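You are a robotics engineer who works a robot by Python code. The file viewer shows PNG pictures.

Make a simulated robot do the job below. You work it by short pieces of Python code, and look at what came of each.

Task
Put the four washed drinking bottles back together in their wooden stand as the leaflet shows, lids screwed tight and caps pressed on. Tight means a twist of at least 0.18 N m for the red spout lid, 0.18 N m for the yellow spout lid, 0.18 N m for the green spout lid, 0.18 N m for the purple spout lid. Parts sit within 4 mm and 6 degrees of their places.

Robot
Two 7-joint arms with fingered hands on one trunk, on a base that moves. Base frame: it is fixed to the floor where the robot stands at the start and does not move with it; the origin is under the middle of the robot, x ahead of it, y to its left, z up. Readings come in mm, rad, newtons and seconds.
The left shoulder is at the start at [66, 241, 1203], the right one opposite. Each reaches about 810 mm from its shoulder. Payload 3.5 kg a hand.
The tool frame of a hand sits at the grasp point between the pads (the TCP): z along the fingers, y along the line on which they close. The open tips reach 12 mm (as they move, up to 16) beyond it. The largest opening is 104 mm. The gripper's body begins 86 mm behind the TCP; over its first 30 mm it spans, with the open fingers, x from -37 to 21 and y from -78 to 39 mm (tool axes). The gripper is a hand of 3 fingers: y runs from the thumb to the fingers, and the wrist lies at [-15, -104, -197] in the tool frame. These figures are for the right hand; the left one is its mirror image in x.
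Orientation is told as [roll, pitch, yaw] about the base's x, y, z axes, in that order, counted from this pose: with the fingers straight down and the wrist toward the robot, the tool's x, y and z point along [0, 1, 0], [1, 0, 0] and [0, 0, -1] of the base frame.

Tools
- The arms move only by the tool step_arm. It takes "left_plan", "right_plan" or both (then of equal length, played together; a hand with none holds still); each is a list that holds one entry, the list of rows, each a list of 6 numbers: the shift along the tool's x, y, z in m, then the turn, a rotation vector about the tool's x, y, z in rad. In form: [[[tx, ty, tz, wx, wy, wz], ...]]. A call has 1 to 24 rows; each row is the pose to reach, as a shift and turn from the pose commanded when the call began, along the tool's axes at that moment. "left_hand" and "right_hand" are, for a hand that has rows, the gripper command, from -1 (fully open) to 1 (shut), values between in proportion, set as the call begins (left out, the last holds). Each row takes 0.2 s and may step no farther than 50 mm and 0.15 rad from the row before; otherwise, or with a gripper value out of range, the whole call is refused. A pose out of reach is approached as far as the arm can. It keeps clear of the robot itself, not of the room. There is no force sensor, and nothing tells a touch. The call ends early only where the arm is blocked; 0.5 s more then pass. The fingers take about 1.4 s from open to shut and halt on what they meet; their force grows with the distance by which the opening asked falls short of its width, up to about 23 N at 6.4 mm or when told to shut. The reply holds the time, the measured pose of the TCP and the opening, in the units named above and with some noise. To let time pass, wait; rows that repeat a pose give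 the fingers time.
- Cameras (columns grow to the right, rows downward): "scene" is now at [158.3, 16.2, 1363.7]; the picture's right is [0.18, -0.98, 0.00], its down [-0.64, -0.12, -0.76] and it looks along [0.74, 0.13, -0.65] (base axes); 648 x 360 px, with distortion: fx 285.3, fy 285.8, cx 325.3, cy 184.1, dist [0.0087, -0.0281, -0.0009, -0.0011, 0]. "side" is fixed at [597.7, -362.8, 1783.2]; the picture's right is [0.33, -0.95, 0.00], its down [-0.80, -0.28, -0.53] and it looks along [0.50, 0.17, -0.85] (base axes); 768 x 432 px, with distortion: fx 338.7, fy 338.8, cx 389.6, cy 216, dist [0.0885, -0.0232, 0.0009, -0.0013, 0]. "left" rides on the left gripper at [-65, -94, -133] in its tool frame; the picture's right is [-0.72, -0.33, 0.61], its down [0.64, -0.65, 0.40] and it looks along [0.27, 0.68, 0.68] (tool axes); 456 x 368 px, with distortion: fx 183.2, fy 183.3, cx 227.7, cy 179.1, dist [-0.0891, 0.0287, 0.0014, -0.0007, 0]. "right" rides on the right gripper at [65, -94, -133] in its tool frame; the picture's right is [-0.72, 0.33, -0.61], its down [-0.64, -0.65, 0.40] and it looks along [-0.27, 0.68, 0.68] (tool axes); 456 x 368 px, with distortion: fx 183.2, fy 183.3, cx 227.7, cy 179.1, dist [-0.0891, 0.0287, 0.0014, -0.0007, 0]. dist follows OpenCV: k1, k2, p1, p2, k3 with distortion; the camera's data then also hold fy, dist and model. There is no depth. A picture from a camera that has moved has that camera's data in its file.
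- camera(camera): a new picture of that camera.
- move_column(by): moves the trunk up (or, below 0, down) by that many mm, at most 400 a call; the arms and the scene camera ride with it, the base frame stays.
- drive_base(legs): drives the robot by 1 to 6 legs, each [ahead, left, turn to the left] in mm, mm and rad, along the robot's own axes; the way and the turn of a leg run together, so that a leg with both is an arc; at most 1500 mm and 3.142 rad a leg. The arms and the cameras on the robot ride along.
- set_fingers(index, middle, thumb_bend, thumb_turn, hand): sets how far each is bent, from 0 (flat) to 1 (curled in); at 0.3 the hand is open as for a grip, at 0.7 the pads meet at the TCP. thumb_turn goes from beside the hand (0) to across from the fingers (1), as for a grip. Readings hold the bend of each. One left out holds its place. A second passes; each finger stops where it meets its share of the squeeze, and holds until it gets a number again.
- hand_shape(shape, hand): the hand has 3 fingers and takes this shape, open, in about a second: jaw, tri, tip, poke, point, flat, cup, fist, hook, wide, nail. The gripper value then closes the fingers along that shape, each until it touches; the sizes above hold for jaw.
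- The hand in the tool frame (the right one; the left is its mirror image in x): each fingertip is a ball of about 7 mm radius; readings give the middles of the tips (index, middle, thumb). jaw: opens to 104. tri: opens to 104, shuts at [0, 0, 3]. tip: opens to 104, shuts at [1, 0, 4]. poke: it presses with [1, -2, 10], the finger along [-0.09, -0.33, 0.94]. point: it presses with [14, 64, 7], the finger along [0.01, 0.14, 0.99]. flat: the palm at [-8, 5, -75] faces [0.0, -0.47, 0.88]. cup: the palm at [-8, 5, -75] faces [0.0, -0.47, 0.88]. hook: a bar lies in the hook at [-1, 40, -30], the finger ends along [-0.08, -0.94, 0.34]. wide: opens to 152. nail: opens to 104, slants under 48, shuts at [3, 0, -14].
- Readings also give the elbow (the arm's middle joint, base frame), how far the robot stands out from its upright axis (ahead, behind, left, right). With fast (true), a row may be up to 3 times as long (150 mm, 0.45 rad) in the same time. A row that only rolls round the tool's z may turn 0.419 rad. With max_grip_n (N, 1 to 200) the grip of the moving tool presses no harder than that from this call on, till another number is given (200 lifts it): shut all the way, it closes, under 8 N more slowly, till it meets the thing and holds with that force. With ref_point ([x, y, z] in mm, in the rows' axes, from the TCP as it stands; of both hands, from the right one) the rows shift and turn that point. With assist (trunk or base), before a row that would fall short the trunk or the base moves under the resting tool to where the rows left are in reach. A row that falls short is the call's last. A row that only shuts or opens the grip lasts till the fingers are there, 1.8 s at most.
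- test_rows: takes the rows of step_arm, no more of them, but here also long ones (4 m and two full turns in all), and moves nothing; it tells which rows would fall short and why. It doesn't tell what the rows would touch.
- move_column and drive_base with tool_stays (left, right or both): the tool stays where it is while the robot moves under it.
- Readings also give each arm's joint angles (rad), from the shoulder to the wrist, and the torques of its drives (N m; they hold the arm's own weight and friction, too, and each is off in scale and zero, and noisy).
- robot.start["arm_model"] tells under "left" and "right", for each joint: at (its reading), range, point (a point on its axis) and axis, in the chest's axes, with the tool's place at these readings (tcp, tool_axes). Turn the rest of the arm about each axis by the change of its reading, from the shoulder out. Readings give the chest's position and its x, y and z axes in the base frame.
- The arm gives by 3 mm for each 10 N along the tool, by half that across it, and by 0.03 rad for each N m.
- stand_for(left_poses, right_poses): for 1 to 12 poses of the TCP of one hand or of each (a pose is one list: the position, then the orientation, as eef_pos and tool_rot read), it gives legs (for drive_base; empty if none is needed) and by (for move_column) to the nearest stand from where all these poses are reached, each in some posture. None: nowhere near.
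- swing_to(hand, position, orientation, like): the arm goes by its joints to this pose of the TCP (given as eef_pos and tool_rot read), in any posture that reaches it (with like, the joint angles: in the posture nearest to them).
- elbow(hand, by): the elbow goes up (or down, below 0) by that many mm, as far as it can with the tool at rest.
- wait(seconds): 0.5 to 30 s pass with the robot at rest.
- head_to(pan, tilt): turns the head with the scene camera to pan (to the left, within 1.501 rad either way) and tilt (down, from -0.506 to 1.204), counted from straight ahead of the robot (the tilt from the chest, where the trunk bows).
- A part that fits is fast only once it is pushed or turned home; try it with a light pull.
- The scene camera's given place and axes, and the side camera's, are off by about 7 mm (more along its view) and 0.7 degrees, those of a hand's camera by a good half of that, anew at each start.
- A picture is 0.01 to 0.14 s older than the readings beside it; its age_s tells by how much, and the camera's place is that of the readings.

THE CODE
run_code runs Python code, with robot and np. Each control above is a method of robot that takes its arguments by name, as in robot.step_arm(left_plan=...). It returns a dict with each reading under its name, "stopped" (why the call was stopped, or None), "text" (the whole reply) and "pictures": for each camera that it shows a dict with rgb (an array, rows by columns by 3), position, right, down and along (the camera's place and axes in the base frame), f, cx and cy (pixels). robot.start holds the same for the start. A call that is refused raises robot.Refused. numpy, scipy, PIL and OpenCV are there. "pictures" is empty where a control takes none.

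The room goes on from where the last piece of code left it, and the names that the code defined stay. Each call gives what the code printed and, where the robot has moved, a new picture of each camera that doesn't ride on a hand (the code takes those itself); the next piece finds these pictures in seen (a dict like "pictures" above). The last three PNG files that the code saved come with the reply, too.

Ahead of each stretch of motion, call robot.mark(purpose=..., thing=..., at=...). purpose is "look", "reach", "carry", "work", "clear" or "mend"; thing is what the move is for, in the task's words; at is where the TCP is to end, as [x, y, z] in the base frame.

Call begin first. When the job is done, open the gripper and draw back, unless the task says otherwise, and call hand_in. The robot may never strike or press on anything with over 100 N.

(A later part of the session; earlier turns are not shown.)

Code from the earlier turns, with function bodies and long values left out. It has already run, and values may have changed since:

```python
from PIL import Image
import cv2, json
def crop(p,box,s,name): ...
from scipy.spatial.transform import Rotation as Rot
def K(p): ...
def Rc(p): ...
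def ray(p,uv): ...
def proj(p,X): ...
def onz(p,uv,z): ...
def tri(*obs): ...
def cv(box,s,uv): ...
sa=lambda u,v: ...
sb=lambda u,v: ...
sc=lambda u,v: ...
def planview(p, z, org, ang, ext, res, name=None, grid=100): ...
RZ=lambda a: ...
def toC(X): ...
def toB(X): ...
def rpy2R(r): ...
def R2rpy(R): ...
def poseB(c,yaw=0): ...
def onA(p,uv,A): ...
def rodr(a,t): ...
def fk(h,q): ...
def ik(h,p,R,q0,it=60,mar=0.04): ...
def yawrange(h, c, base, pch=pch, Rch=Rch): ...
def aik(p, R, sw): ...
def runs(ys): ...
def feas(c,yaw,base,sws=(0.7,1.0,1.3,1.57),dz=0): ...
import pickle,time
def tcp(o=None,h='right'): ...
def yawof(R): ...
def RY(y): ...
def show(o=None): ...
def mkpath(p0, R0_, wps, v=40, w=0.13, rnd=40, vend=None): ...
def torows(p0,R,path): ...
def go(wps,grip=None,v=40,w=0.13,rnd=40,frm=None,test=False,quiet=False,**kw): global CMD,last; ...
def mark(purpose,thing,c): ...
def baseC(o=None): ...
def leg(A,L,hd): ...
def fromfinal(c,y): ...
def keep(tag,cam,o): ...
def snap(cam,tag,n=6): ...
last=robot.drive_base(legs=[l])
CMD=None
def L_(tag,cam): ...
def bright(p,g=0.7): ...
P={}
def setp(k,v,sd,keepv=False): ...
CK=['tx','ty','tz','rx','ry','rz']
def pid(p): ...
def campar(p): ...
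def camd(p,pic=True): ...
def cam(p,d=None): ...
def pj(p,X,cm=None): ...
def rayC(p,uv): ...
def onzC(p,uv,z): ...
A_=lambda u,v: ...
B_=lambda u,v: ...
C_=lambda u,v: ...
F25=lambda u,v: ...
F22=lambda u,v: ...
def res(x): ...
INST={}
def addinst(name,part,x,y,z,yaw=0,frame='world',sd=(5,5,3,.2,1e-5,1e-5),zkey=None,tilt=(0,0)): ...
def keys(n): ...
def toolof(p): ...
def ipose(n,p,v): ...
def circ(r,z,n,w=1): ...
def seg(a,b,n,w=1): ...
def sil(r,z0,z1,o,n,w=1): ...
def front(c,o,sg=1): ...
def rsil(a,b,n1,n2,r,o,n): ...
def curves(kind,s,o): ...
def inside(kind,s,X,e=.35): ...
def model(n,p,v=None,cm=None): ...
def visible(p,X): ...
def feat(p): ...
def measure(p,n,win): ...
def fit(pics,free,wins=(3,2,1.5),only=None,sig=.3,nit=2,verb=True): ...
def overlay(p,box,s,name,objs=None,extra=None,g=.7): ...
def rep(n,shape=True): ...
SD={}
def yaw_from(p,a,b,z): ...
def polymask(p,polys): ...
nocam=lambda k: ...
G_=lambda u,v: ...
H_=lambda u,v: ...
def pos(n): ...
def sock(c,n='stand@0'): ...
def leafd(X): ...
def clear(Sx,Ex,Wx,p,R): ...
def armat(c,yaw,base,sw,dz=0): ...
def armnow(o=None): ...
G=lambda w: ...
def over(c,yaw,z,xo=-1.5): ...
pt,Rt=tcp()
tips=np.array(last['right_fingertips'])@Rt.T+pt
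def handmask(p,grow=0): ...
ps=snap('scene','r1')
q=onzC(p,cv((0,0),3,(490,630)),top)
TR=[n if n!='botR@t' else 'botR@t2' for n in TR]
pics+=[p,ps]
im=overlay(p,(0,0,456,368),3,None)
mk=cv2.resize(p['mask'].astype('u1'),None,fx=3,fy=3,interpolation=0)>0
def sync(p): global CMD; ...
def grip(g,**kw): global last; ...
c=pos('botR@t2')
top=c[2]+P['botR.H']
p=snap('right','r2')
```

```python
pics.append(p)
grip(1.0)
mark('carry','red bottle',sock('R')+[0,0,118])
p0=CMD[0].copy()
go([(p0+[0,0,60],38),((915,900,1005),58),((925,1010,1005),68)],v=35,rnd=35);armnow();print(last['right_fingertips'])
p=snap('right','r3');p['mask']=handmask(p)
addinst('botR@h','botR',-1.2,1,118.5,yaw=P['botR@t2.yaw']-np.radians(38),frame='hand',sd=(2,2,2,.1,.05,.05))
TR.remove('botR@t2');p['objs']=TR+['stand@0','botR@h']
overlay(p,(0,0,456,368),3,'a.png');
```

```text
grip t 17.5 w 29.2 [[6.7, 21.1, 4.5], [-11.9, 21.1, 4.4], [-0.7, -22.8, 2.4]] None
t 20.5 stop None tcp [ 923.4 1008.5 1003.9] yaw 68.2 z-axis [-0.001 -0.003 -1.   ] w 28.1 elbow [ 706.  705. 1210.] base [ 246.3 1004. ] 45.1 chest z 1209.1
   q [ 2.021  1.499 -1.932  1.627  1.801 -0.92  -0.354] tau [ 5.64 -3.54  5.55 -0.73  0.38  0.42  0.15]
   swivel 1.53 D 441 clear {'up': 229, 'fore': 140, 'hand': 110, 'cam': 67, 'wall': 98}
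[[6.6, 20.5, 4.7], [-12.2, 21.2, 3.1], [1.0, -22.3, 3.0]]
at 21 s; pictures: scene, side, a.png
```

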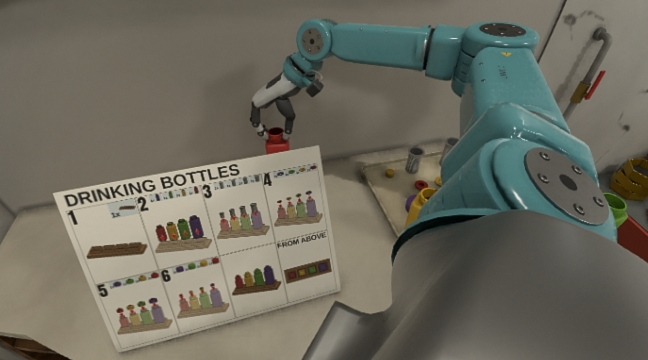

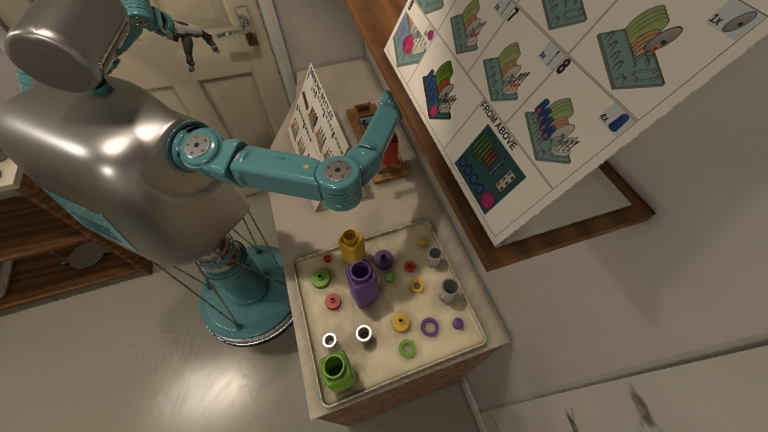

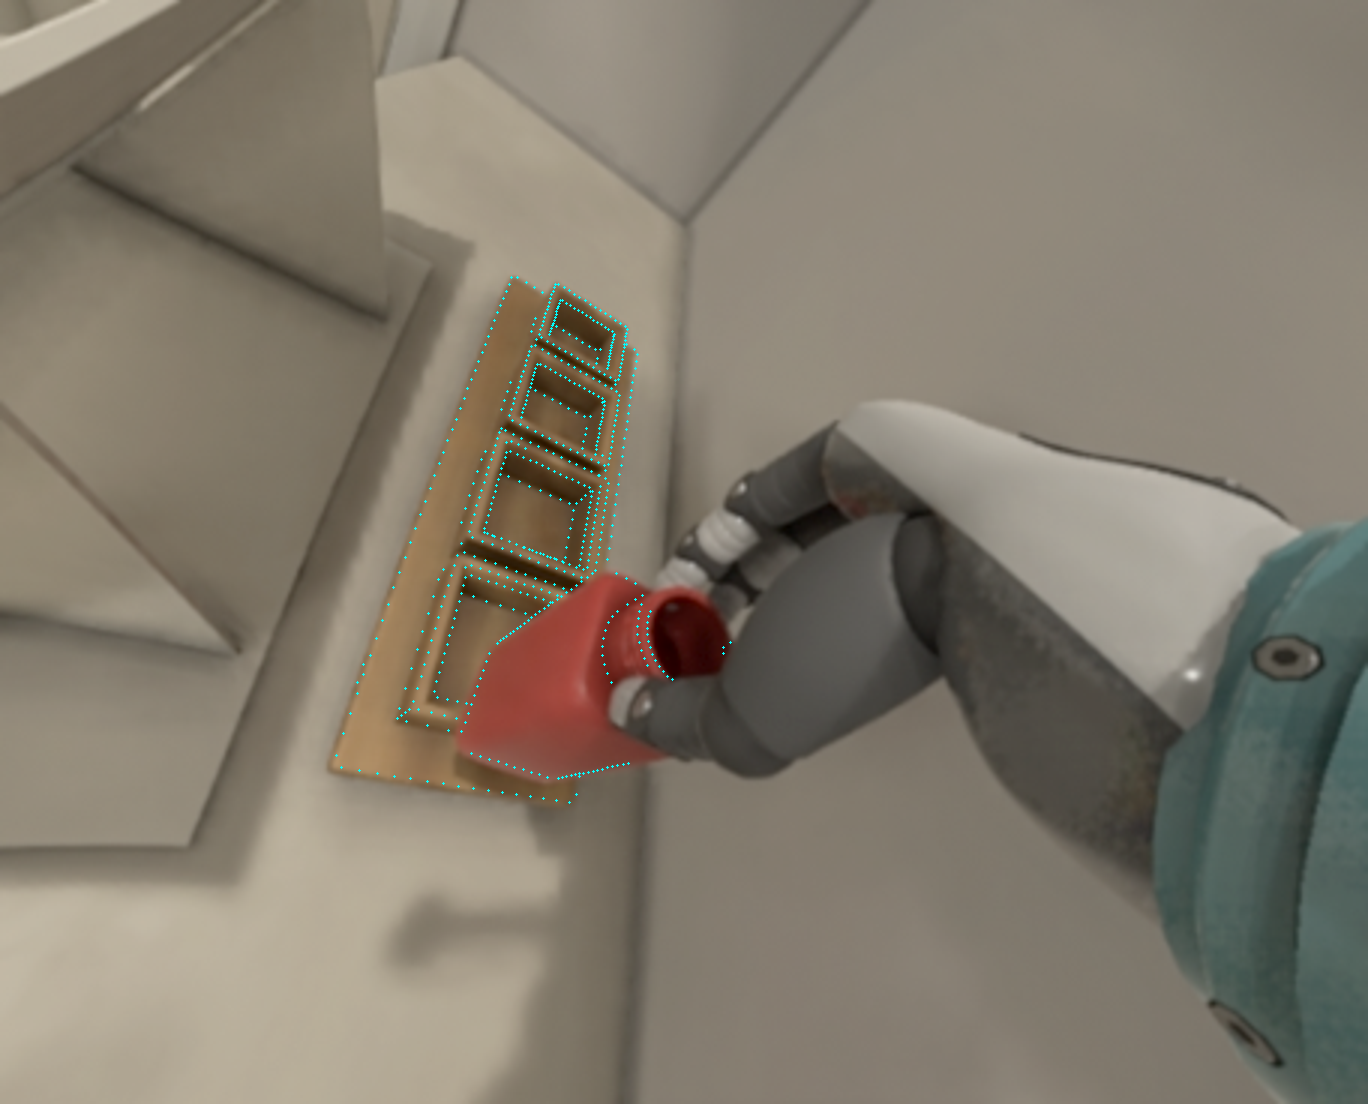

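```python
fit([p],lambda k:k.startswith('botR@h') or k.startswith(pid(p)),wins=(4,3,2),verb=False);rep('botR@h',False)
pics.append(p);t0=time.time();fit(pics,lambda k:True,wins=(1.5,1.2));print(time.time()-t0);rep('botR@h');rep('stand@0');print(P['tray.z'])
def camrep():print('right',[(round(P['right.'+k],4),round(float(SD['right.'+k]),4)) for k in CK])
camrep();sync(p)
for c in'RYGP':print(c,sock(c))
overlay(p,(90,80,270,280),6,'a.png');
```

```text
botR@h x=-0.1(0.2) y=-1.4(0.2) z=120.1(0.7) yaw=-1.3481(10.3) ax=0.0270(3.8) ay=-0.0249(2.5)
start/side 1951 rms 0.33 dpic [ 0. -0. -0.  0.  0.  0.]
start/scene 1178 rms 0.38 dpic [0.398 0.104 0.077 1.266 0.633 0.738]
mid2/scene 1437 rms 0.32 dpic [-0.355  0.158 -0.237 -0.816 -0.393 -1.186]
mid2/right 1011 rms 0.35 dpic [ 0.141 -0.419 -0.335 -0.607 -0.83   0.195]
w0/scene 426 rms 0.33 dpic [-0.063 -0.166  0.081 -0.196 -0.352  0.439]
w0/right 1349 rms 0.33 dpic [ 1.007  0.679 -0.239 -0.437 -1.973 -0.056]
r1/right 1065 rms 0.33 dpic [-0.748  0.625 -0.457  2.091  0.852  0.146]
r1/scene 481 rms 0.38 dpic [ 0.008 -0.056  0.052 -0.467 -0.151  0.065]
r2/right 937 rms 0.37 dpic [-0.553 -0.652  0.569 -0.082  0.649 -0.806]
r3/right 607 rms 0.38 dpic [-0.001 -0.137  0.435 -1.261  1.156  0.614]
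17.061615467071533
botR@h x=-0.1(0.6) y=-0.7(0.6) z=119.7(1.3) yaw=-1.3440(11.4) ax=0.0263(4.3) ay=-0.0249(2.9) a=25.3(0.1) rc=5.4(0.2) hb=103.6(0.3) H=122.9(0.2) ro=18.3(0.1) ri=14.9(0.1)
stand@0 x=928.4(0.9) z=803.6(1.3) yaw=-0.0082(1.4) w=65.2(0.1) l0=-199.5(0.7) l1=199.6(1.4) hb=18.3(0.4) H=50.6(0.4) t=8.6(0.1) sR=27.2(0.2) yR=141.0(1.1) sY=29.9(0.2) yY=56.2(0.9) sG=32.4(0.1) yG=-34.3(0.8) sP=34.8(0.1) yP=-129.7(0.7) c=2.8(0.2) hc=5.7(0.2)
805.661503850251
right [(np.float64(-0.8723), 0.8873), (np.float64(1.375), 0.6811), (np.float64(1.4741), 0.9085), (np.float64(-0.0019), 0.001), (np.float64(0.0032), 0.0009), (np.float64(0.0004), 0.001)]
   sync: actual-cmd [-0.25 -2.2  -0.65] [-3.7  0.9  3.1]  reading-actual [-1.33  0.71 -0.45]
R [ 929.537 1318.995  821.863]
Y [ 928.841 1234.175  821.863]
G [ 928.099 1143.74   821.863]
P [ 927.316 1048.284  821.863]
at 21 s; pictures: a.png
```

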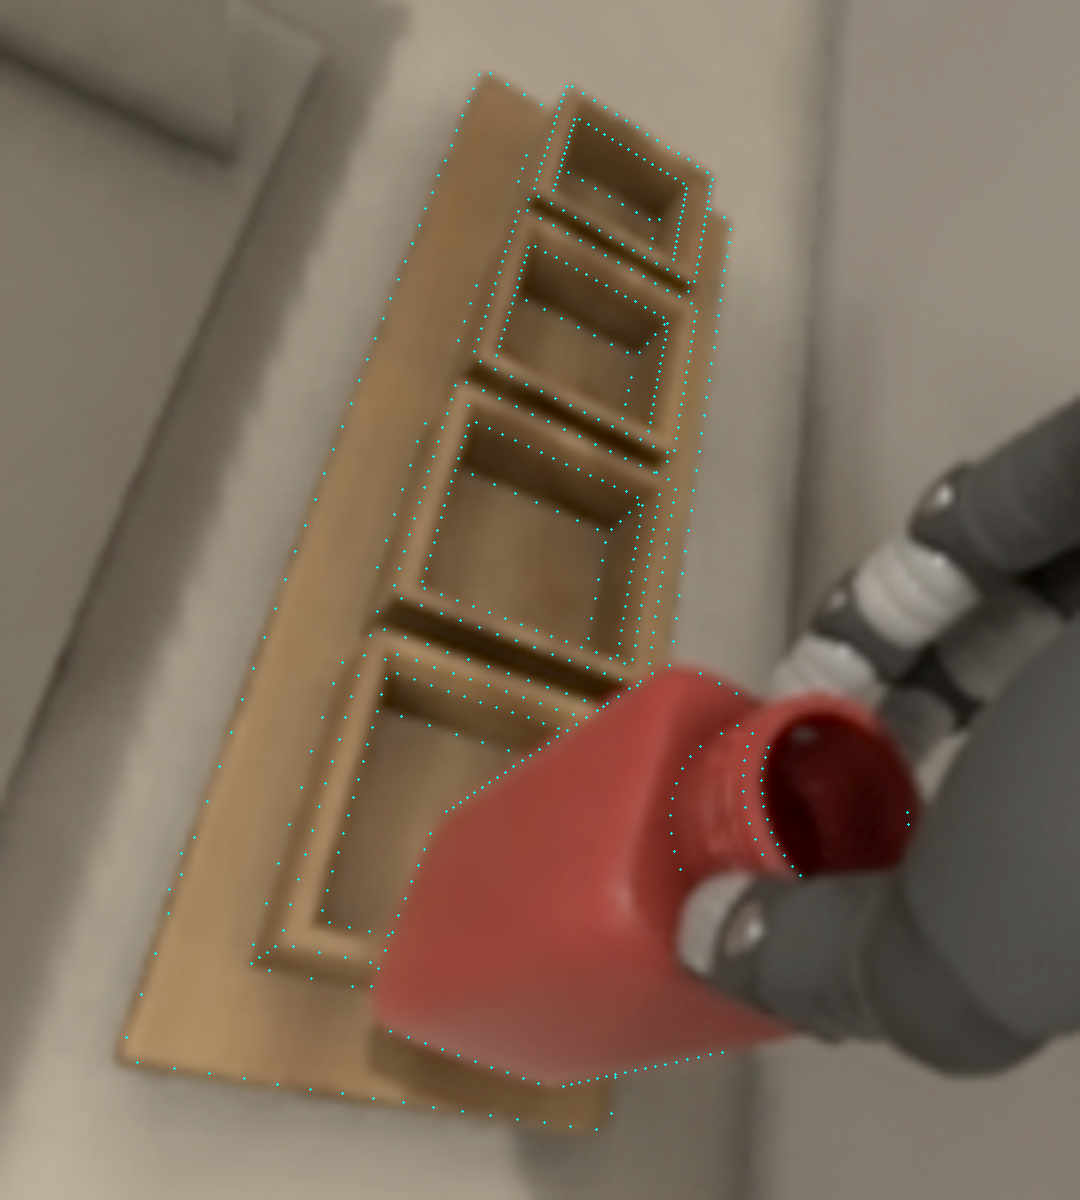

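```python
_hm=handmask
def handmask2(p):
    m=_hm(p);im=p['rgb'].astype(float)+5;sat=(im.max(2)-im.min(2))/im.max(2)
    return m&(cv2.dilate((sat<.33).astype('u1'),np.ones((5,5),'u1'))>0)
FL=np.diag([1,-1,-1.])
def held(n):
    v=np.array([P[k] for k in keys(n)]);return v[:3],FL@Rot.from_rotvec([v[4],v[5],0]).as_matrix()@RZ(v[3])
def toolfor(n,at,yaw,objyaw=None,tilt=1.):
    # tool pose that stands the held part upright with its bottom centre at 'at'
    t,Ro=held(n);R=RY(yaw);ax=R@Ro[:,2];cr=np.cross(ax,[0,0,1.]);R=Rot.from_rotvec(tilt*cr*np.arcsin(np.linalg.norm(cr))/max(np.linalg.norm(cr),1e-9)).as_matrix()@R
    if objyaw is not None:
        e=R@Ro[:,0];d=(objyaw-np.arctan2(e[1],e[0])+np.pi/4)%(np.pi/2)-np.pi/4;R=RZ(d)@R
    return np.array(at,float)-R@t,R
def worldof(n,p):
    return ipose(n,p,np.array([P[k] for k in keys(n)]))
ST=['stand@0']
def look(tag,hold=None,free=(),wins=(3,2,1.5),dosync=True,n=6):
    p=snap('right',tag,n);p['mask']=handmask2(p);p['objs']=TR+ST+([hold] if hold else[])
    fr=tuple(x+'.' for x in[pid(p),*free,*([hold] if hold else[])])
    st=fit([p],lambda k:k.startswith(fr),wins=wins)
    bad={n:round(v[1],2) for(i,n),v in st.items() if v[1]>.6 and v[0]>10}
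    if bad:print('   poor fit:',bad)
    if hold:rep(hold,False)
    for f in free:rep(f,False)
    if dosync:sync(p)
    return p
for x in pics:
    if x['cam']=='right' and x['tag'][0]=='r':x['mask']=handmask2(x)
fit([p],lambda k:k.startswith('botR@h'),wins=(2,1.5),verb=False);rep('botR@h',False)
T=toolfor('botR@h',sock('R')+[0,0,42],75,P['stand@0.yaw']);print(T[0],yawof(T[1]))
T1=toolfor('botR@h',sock('R'),75,P['stand@0.yaw'])
go([(T[0]+[0,-60,15],T[1]),T,T1],test=True);
```

```text
botR@h x=-0.1(0.2) y=-0.8(0.2) z=119.1(0.6) yaw=-1.3454(10.4) ax=0.0242(3.6) ay=-0.0237(2.1)
[ 926.234 1317.64   982.93 ] 76.63426004934163
11 rows: every row is in reach
at 21 s; pictures: scene, side
```

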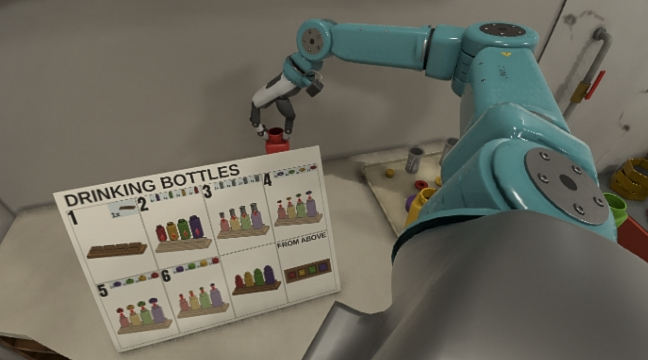

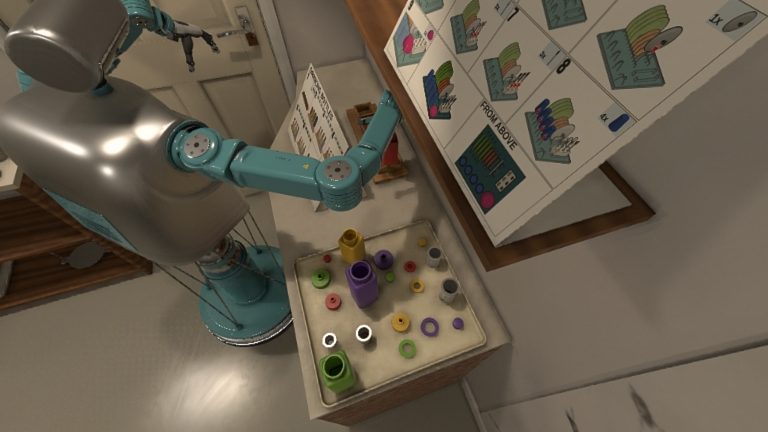

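```python
go([(T[0]+[0,-50,15],T[1]),T],v=35,rnd=30);armnow()
p=look('r4','botR@h');t,R=worldof('botR@h',p);print(t-sock('R'),R[:,2])
overlay(p,(60,100,300,340),5,'a.png');
```

```text
t 23.3 stop None tcp [ 924.  1318.6  985.1] yaw 76.7 z-axis [ 0.03   0.024 -0.999] w 28.1 elbow [ 746.  983. 1208.] base [ 246.3 1004. ] 45.1 chest z 1206.2
   q [ 1.74   0.531 -1.796  0.796  1.97  -0.806 -0.412] tau [12.71  0.24  3.85 -1.75  0.36  0.5   0.21]
   swivel 1.75 D 557 clear {'up': 102, 'fore': 98, 'hand': 119, 'cam': 59, 'wall': 88}
r4/right 449 rms 0.62 dpic [ 0.005  0.157  0.634 -0.17   1.17  -0.775]
   poor fit: {'stand@0': np.float64(0.69)}
botR@h x=-1.2(0.2) y=-0.6(0.2) z=120.2(0.6) yaw=-1.3325(10.6) ax=0.0301(3.7) ay=-0.0223(2.2)
   sync: actual-cmd [-0.77  1.08  0.77] [ 2.6 -3.1  0.9]  reading-actual [-1.43 -0.08  1.4 ]
[ 0.78   1.32  41.756] [-0.003  0.003  1.   ]
at 23 s; pictures: scene, side, a.png
```

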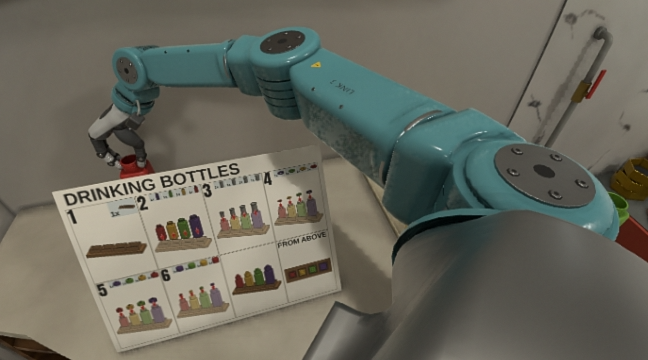

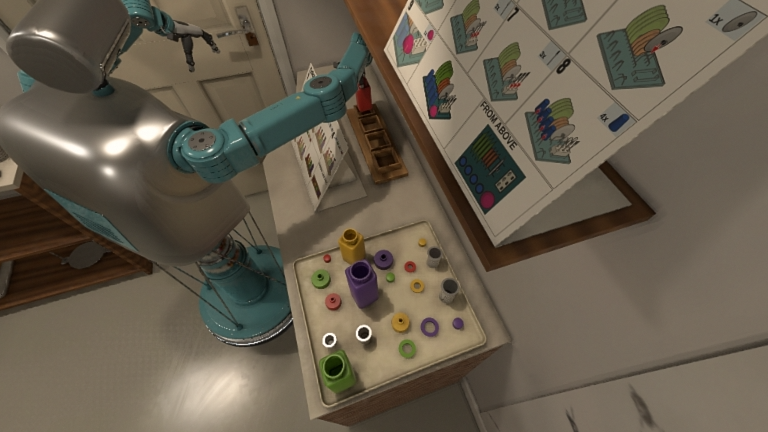

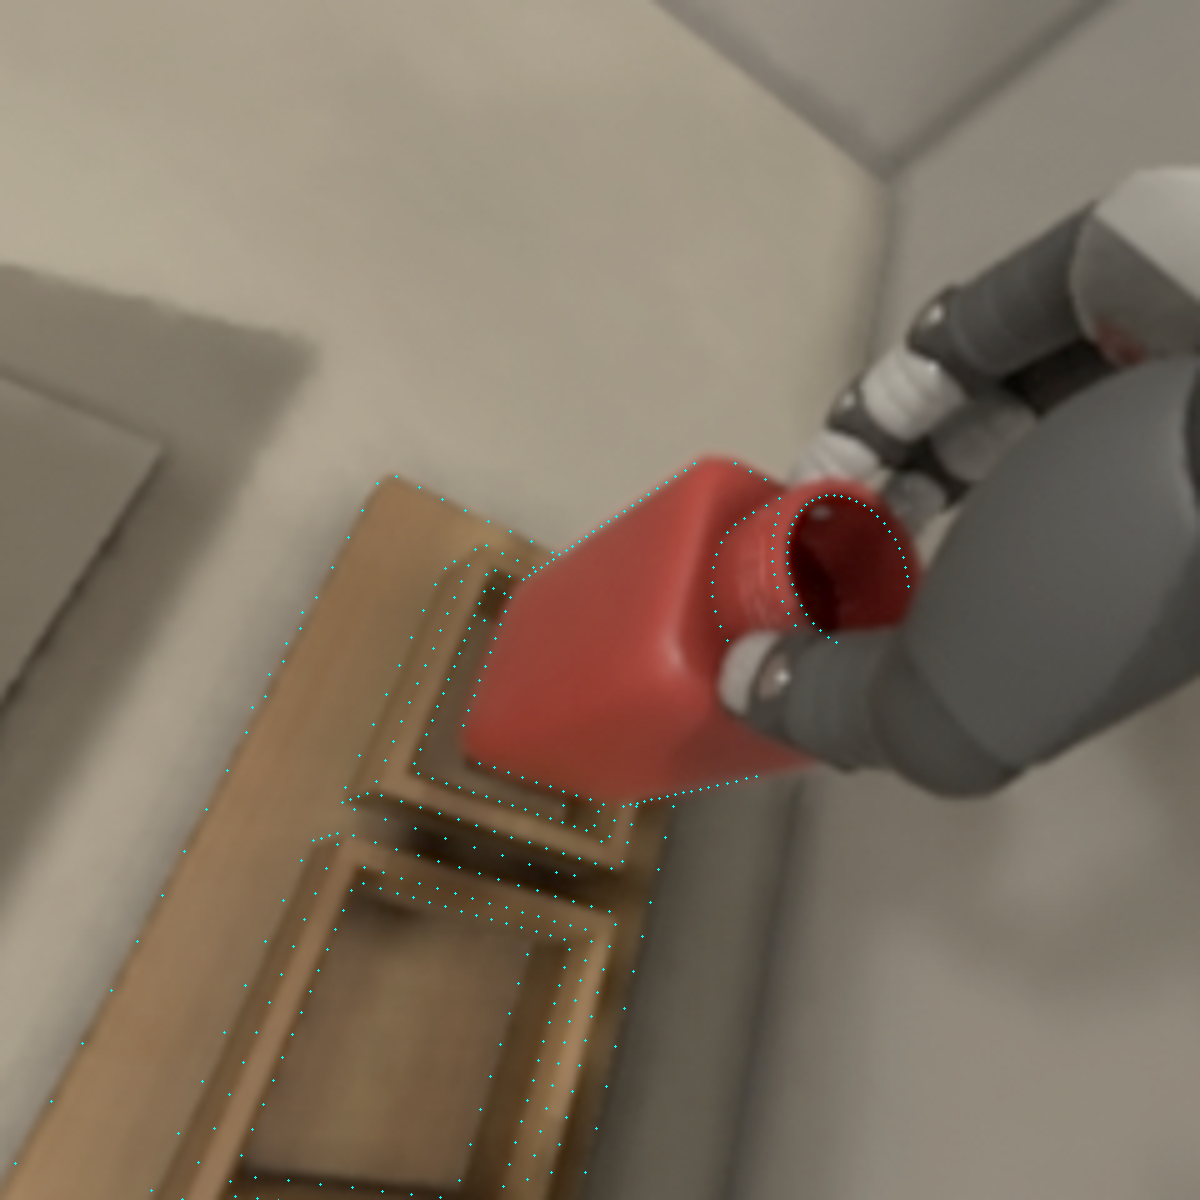

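```python
pics.append(p);fit(pics,lambda k:True,wins=(2,1.5,1.2));rep('botR@h');rep('stand@0');print(P['tray.z']);camrep();sync(p)
t,R=worldof('botR@h',p);print(sock('R'),t-sock('R'),R[:,2])
overlay(p,(60,130,270,340),6,'a.png');
```

```text
start/side 1945 rms 0.34 dpic [ 0. -0. -0.  0.  0.  0.]
start/scene 1188 rms 0.39 dpic [0.397 0.124 0.075 1.393 0.709 0.621]
mid2/scene 1439 rms 0.32 dpic [-0.397  0.144 -0.277 -0.832 -0.527 -1.138]
mid2/right 1009 rms 0.36 dpic [ 0.192 -0.445 -0.24  -0.623 -0.985  0.353]
w0/scene 429 rms 0.33 dpic [-0.054 -0.169  0.086 -0.231 -0.323  0.506]
w0/right 1305 rms 0.34 dpic [ 1.064  0.727 -0.31  -0.613 -2.152  0.122]
r1/right 1034 rms 0.32 dpic [-0.806  0.527 -0.533  2.009  0.96   0.228]
r1/scene 485 rms 0.38 dpic [ 0.044 -0.058  0.089 -0.543 -0.132  0.061]
r2/right 929 rms 0.37 dpic [-0.522 -0.706  0.523 -0.129  0.552 -0.593]
r3/right 628 rms 0.33 dpic [ 0.012 -0.198  0.32  -0.785  0.754  0.149]
r4/right 440 rms 0.43 dpic [-0.097  0.204  0.213 -0.141  0.741 -0.198]
botR@h x=-0.3(0.6) y=-0.9(0.6) z=119.7(1.2) yaw=-1.3352(8.5) ax=0.0259(3.2) ay=-0.0226(2.1) a=25.3(0.1) rc=5.5(0.2) hb=104.2(0.3) H=123.1(0.2) ro=18.3(0.1) ri=14.9(0.0)
stand@0 x=927.8(0.7) z=803.8(1.2) yaw=-0.0080(1.1) w=65.1(0.1) l0=-199.4(0.6) l1=199.7(0.9) hb=18.0(0.4) H=50.6(0.4) t=7.6(0.1) sR=27.9(0.1) yR=141.0(0.8) sY=30.4(0.1) yY=55.8(0.7) sG=33.3(0.1) yG=-34.4(0.7) sP=35.7(0.1) yP=-129.9(0.6) c=2.3(0.1) hc=6.7(0.2)
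805.4024472854268
right [(np.float64(-1.1969), 0.8716), (np.float64(1.4587), 0.6662), (np.float64(1.5454), 0.8811), (np.float64(-0.0013), 0.0009), (np.float64(0.0033), 0.0009), (np.float64(0.0), 0.0009)]
   sync: actual-cmd [-0.31 -0.32  0.13] [ 0.1  0.7 -0.2]  reading-actual [-1.11  0.24  1.27]
[ 928.933 1318.981  821.851] [ 0.011  0.978 42.364] [-0.003 -0.001  1.   ]
at 23 s; pictures: a.png
```

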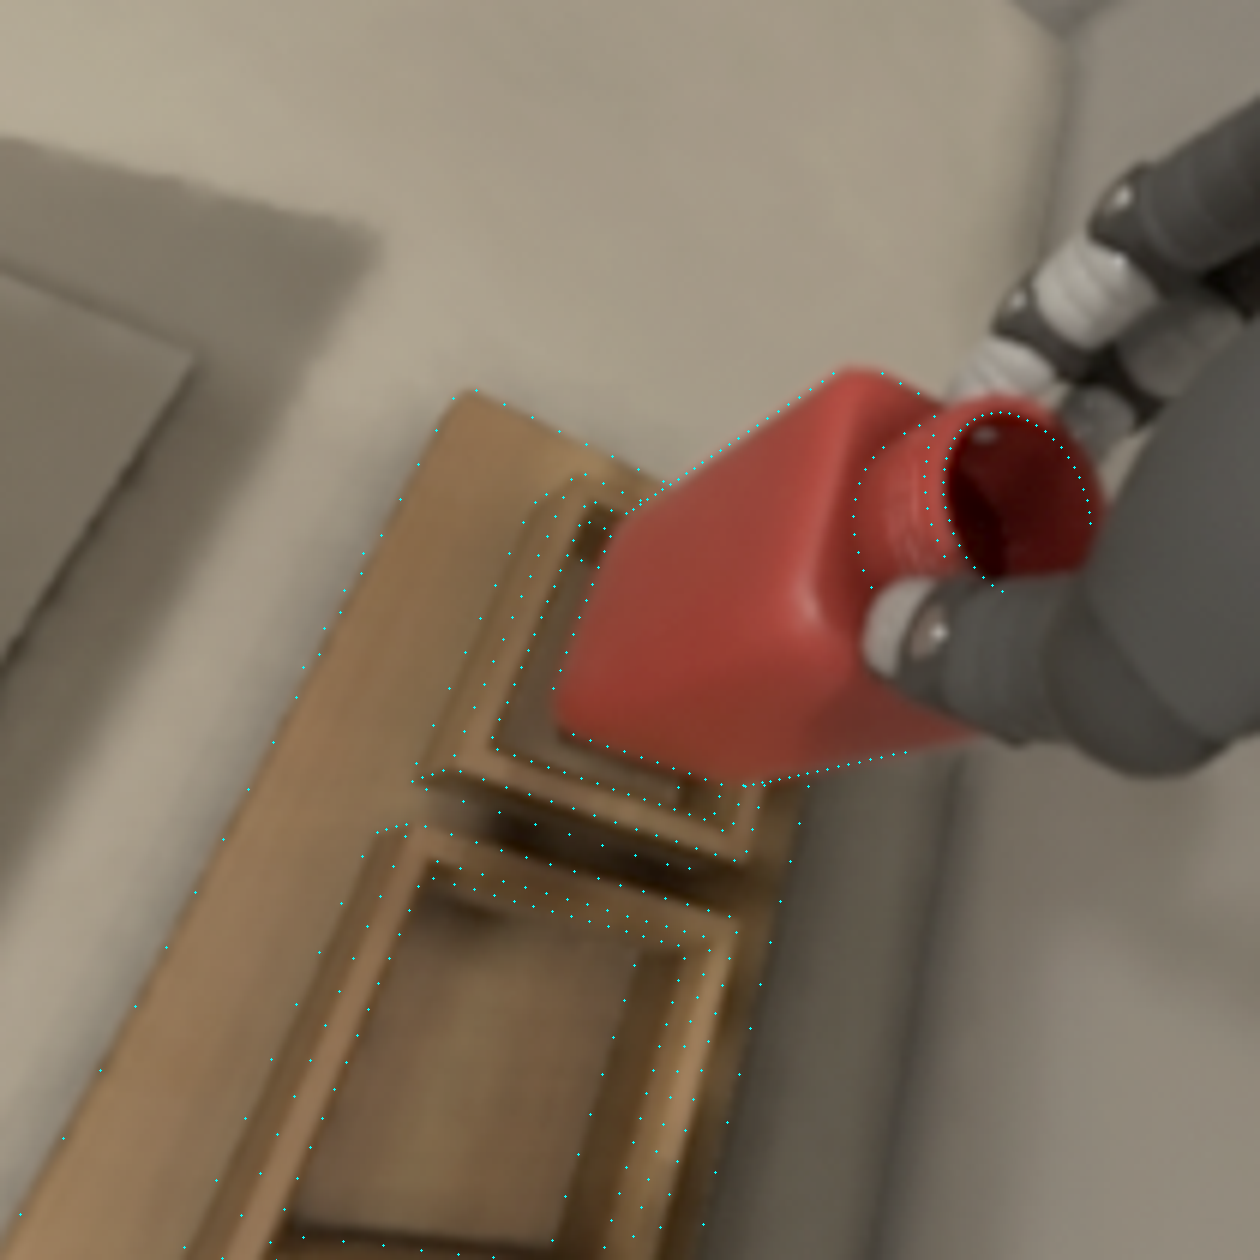

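```python
T=toolfor('botR@h',sock('R')+[0,0,33],75,P['stand@0.yaw']);T1=toolfor('botR@h',sock('R')+[0,0,-1],75,P['stand@0.yaw'])
go([T,T1],v=10,rnd=3);print(T1[0])
p=look('r5','botR@h',dosync=False);t,R=worldof('botR@h',p);print(t-sock('R'),R[:,2],toolof(p)[0]-CMD[0])
overlay(p,(60,130,270,340),5,'a.png');
```

```text
t 24.7 stop None tcp [ 926.5 1320.4  943.3] yaw 76.2 z-axis [ 0.031  0.02  -0.999] w 28.1 elbow [ 741.  993. 1185.] base [ 246.3 1004. ] 45.1 chest z 1206.5
   q [ 1.663  0.503 -1.813  0.74   2.009 -0.737 -0.463] tau [11.39 -0.52  3.31 -1.84  0.41  0.12  0.07]
[ 925.488 1317.555  940.478]
r5/right 401 rms 0.48 dpic [-1.353  0.012  0.475 -0.443 -0.985  1.739]
botR@h x=-0.6(0.3) y=-1.2(0.4) z=116.7(0.7) yaw=-1.3012(15.3) ax=0.0157(4.5) ay=-0.0173(2.6)
[1.6   0.657 3.379] [-0.008 -0.01   1.   ] [1.443 0.959 1.446]
at 25 s; pictures: scene, side, a.png
```

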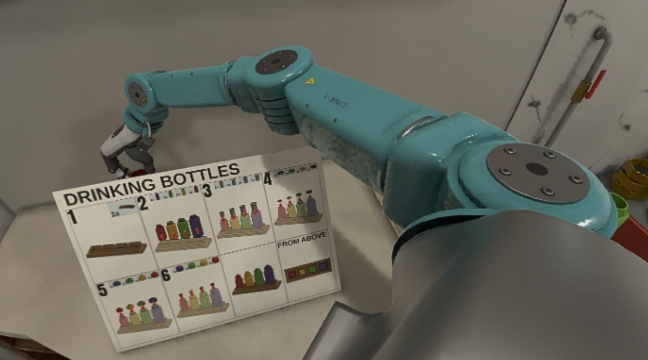

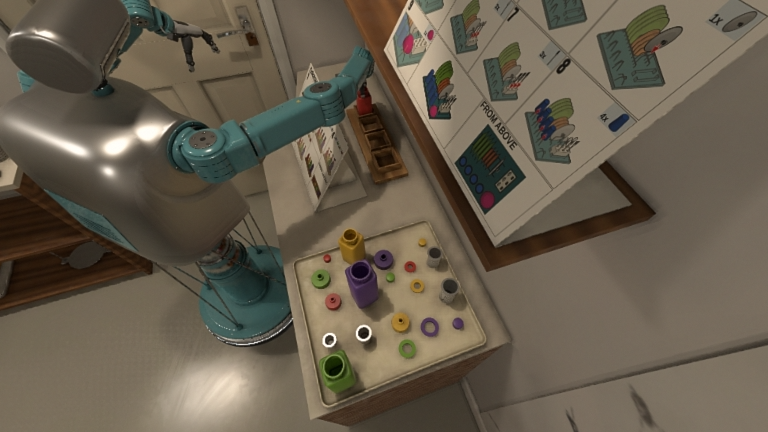

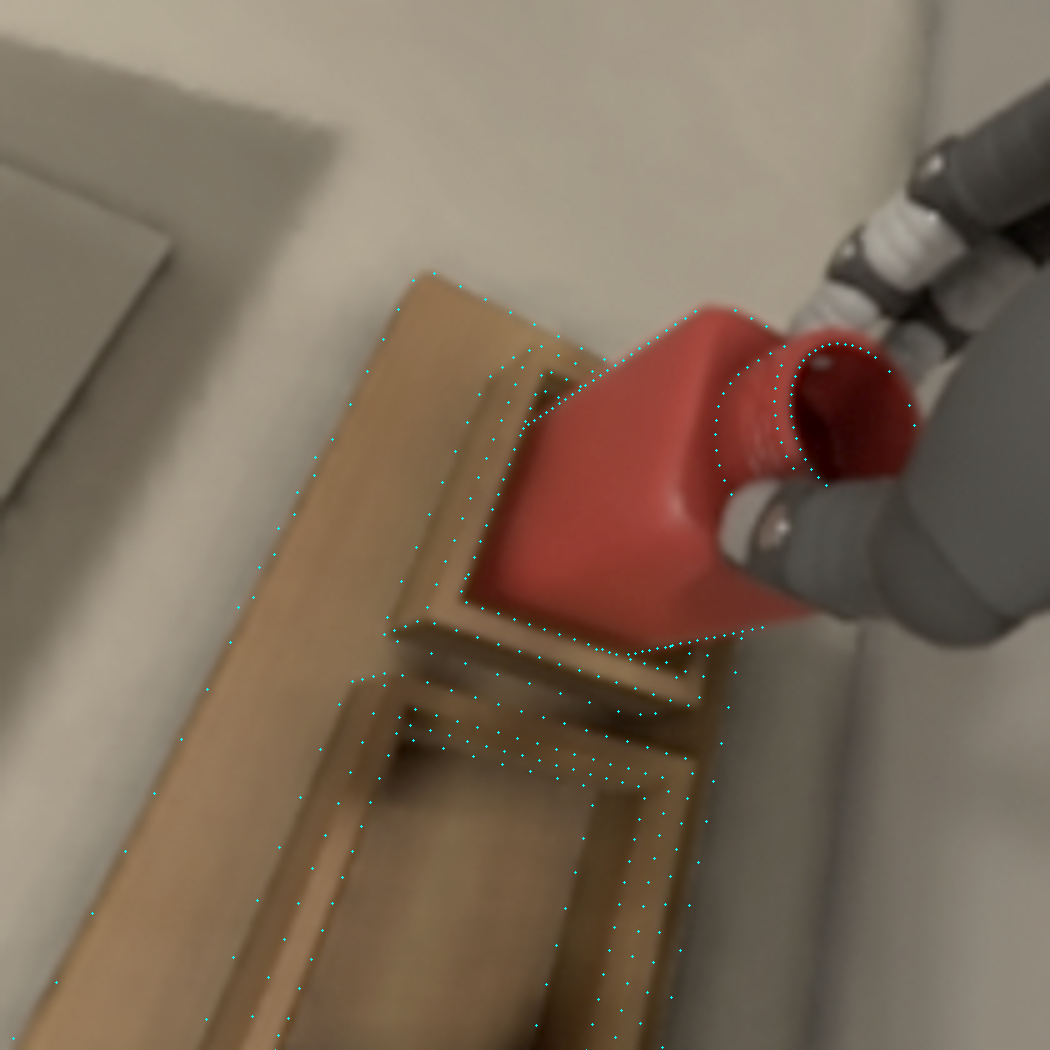

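```python
mark('clear','red bottle',CMD[0]+[-10,-70,60])
grip(G(58))
p0=CMD[0].copy()
go([(p0+[0,0,35],CMD[1]),(p0+[-8,-70,60],70)],v=35,rnd=20)
addinst('botR@s','botR',*sock('R'),yaw=P['stand@0.yaw'],sd=(2,2,2,.05,1e-5,1e-5));ST.append('botR@s')
p=look('r6',free=['botR@s']);print(pos('botR@s')-sock('R'));pics.append(p)
overlay(p,(60,100,270,340),5,'a.png');
```

```text
grip t 26.1 w 58.1 [[5.9, 34.9, 3.5], [-10.8, 35.8, 3.9], [-0.4, -39.2, 2.4]] None
t 27.6 stop None tcp [ 918.2 1248.4  999.5] yaw 69.9 z-axis [ 0.001  0.004 -1.   ] w 58.1 elbow [ 760.  904. 1240.] base [ 246.2 1004. ] 45.1 chest z 1206.6
   q [ 1.909  0.798 -1.974  1.222  1.848 -0.742 -0.082] tau [10.72 -1.52  5.1  -2.09  0.39  0.24  0.11]
r6/right 595 rms 0.50 dpic [-0.492 -0.201  0.473 -0.805  0.352 -0.154]
botR@s x=930.2(0.4) y=1320.3(0.5) z=823.8(0.7) yaw=-0.0077(20.3)
   sync: actual-cmd [-0.08 -0.1  -1.44] [ 1.8 -1.8 -2.9]  reading-actual [0.76 0.99 0.46]
[1.237 1.356 1.931]
at 28 s; pictures: scene, side, a.png
```

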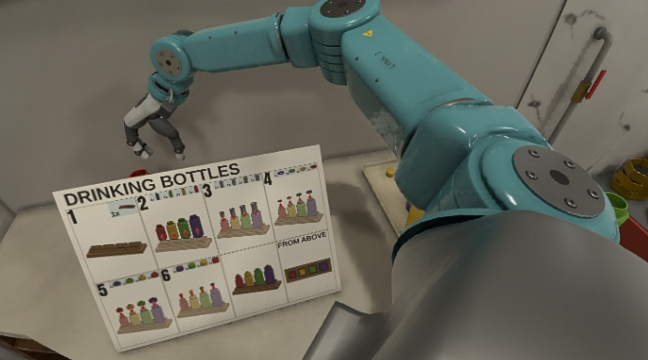

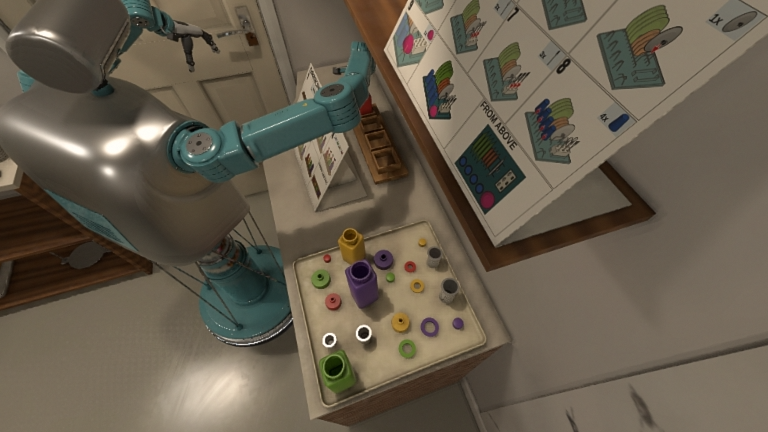

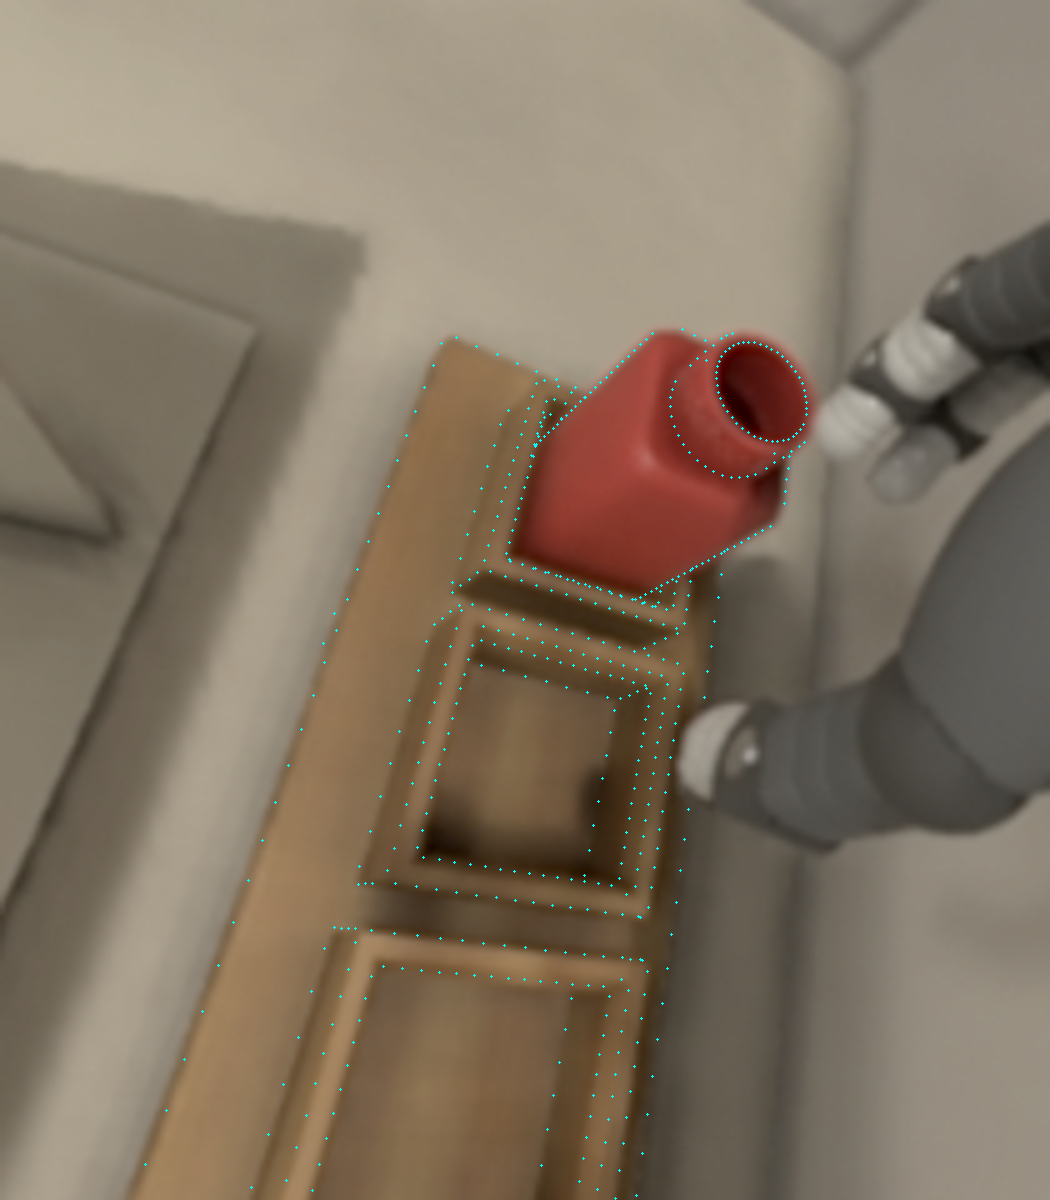

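```python
def gt(wps,**kw):
    p0,R=CMD or tcp();path=mkpath(p0,R,wps,kw.get('v',40),kw.get('w',.13),kw.get('rnd',40))
    idx=np.unique(np.linspace(0,len(path)-1,min(24,len(path))).round().astype(int))
    tx=robot.test_rows(right_plan=[torows(p0,R,[path[i] for i in idx])])['text'].split('\n')[0]
    if 'every row' not in tx: raise RuntimeError(tx)
    o=go(wps,**kw);armnow();return o
def topof(n): return pos(n)[2]+P[INST[n]['part']+'.H']
c=pos('botY@t');top=topof('botY@t')
mark('reach','yellow bottle',over(c,35,top-5))
gt([((915,890,1015),60),(over(c,35,top+60),35),(over(c,35,top+28),35)],grip=G(66),rnd=40)
p=look('y1',free=['botY@t']);print(pos('botY@t')-c)
overlay(p,(0,0,456,368),2.5,'a.png');
```

```text
t 33.3 stop None tcp [709.9 729.4 981. ] yaw 35.2 z-axis [-0.003 -0.003 -1.   ] w 65.1 elbow [ 410.  652. 1012.] base [ 246.3 1004. ] 45.1 chest z 1205.7
   q [-0.679  0.328  1.604  2.325  1.44  -1.658 -0.365] tau [-2.75  5.84  3.16  0.85  0.39  0.32  0.15]
   swivel 0.67 D 284 clear {'up': 301, 'fore': 297, 'hand': 198, 'cam': 257, 'wall': 364}
y1/right 904 rms 0.47 dpic [ 0.605 -0.822  0.111  0.09  -3.079 -0.241]
   poor fit: {'lidR@t': np.float64(0.61)}
botY@t x=708.4(0.1) y=727.2(0.1) z=805.4(1.2) yaw=0.6757(11.0)
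   sync: actual-cmd [ 1.66 -0.44  4.08] [-1.5  5.   2.8]  reading-actual [0.39 1.36 0.64]
[-0.249 -0.081  0.   ]
at 33 s; pictures: scene, side, a.png
```

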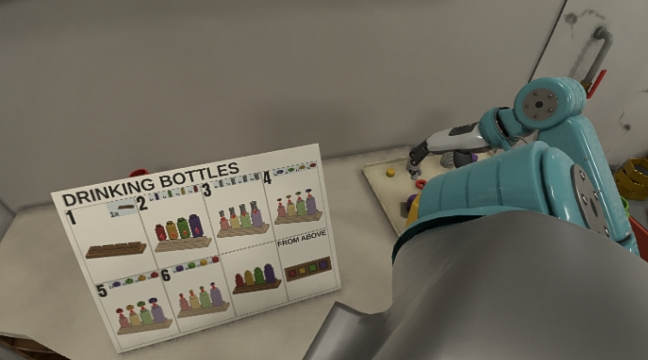

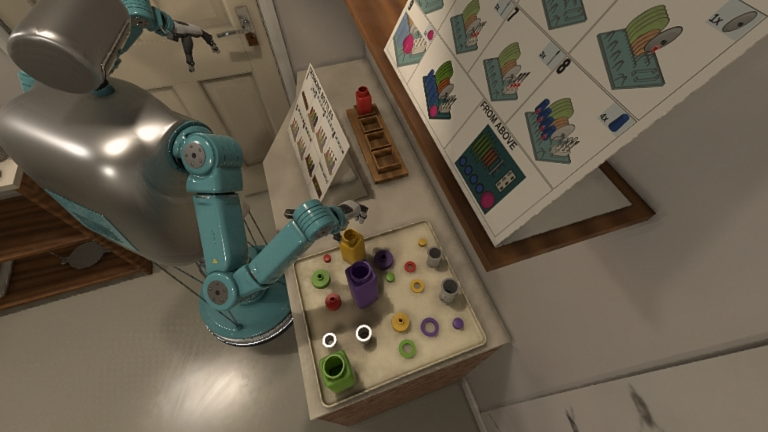

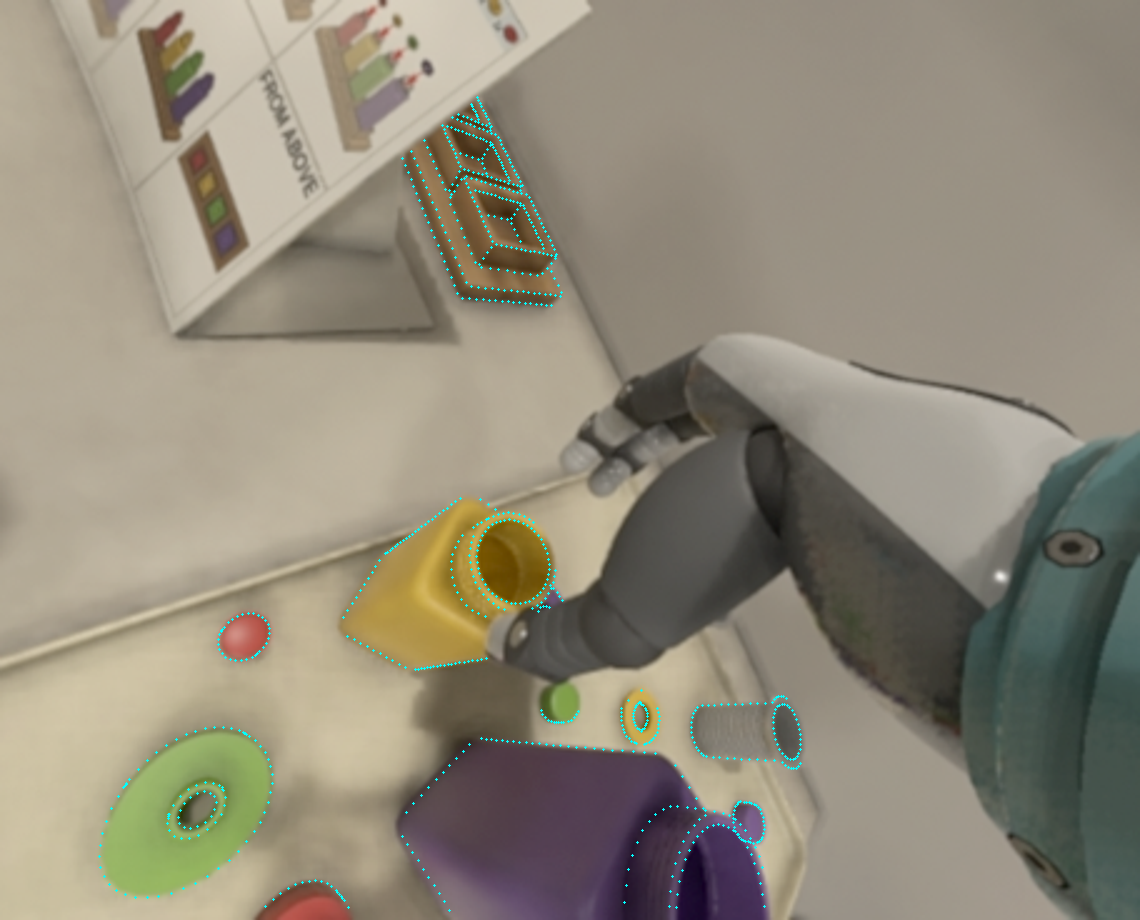

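```python
pics.append(p)
c=pos('botY@t');top=topof('botY@t')
gt([(over(c,35,top+15),35),(over(c,35,top-5),35)],v=20,rnd=5)
grip(1.0)
mark('carry','yellow bottle',sock('Y')+[0,0,139])
p0=CMD[0].copy()
gt([(p0+[0,0,50],35),((885,845,1025),60),((925,980,1025),72)],v=35,rnd=30);print(last['right_fingertips'])
addinst('botY@h','botY',-1.2,0,P['botY.H']-5,yaw=P['botY@t.yaw']-np.radians(35),frame='hand',sd=(2,2,1.5,.1,.05,.05));TR.remove('botY@t')
p=look('y2','botY@h',wins=(4,3,2,1.5))
overlay(p,(60,60,300,320),4,'a.png');
```

```text
t 34.4 stop None tcp [706.7 730.  942.9] yaw 35.1 z-axis [ 0.003 -0.003 -1.   ] w 65.1 elbow [393. 670. 997.] base [ 246.3 1004. ] 45.1 chest z 1205.7
   q [-0.649  0.234  1.504  2.314  1.349 -1.592 -0.461] tau [-2.78  4.72  3.15  1.91  0.49  0.3   0.16]
   swivel 0.69 D 287 clear {'up': 301, 'fore': 285, 'hand': 193, 'cam': 246, 'wall': 367}
   grip t 36.1 w 34.5 [[5.9, 22.4, 3.8], [-11.4, 22.7, 4.4], [0.6, -27.2, 3.1]] None
t 39.4 stop None tcp [ 925.2  979.5 1023.7] yaw 72.0 z-axis [ 0.    -0.002 -1.   ] w 31.5 elbow [ 697.  691. 1209.] base [ 246.3 1004. ] 45.1 chest z 1205.7
   q [-0.433  1.588  0.606  1.599  1.881 -1.037 -0.506] tau [ 5.73 10.19  6.06 -0.7   0.43  0.33  0.13]
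   swivel 1.46 D 446 clear {'up': 237, 'fore': 165, 'hand': 118, 'cam': 93, 'wall': 91}
[[7.2, 22.5, 3.5], [-11.4, 22.7, 4.4], [0.1, -25.3, 2.9]]
y2/right 696 rms 0.36 dpic [ 0.165 -0.266  0.567 -0.715  1.097 -0.151]
botY@h x=0.2(0.2) y=-2.1(0.2) z=139.2(0.5) yaw=0.0606(9.5) ax=0.0286(2.9) ay=-0.0320(1.9)
   sync: actual-cmd [-0.1  -1.16 -1.48] [-2.5 -2.9 -0.7]  reading-actual [0.34 0.62 0.18]
at 39 s; pictures: scene, side, a.png
```

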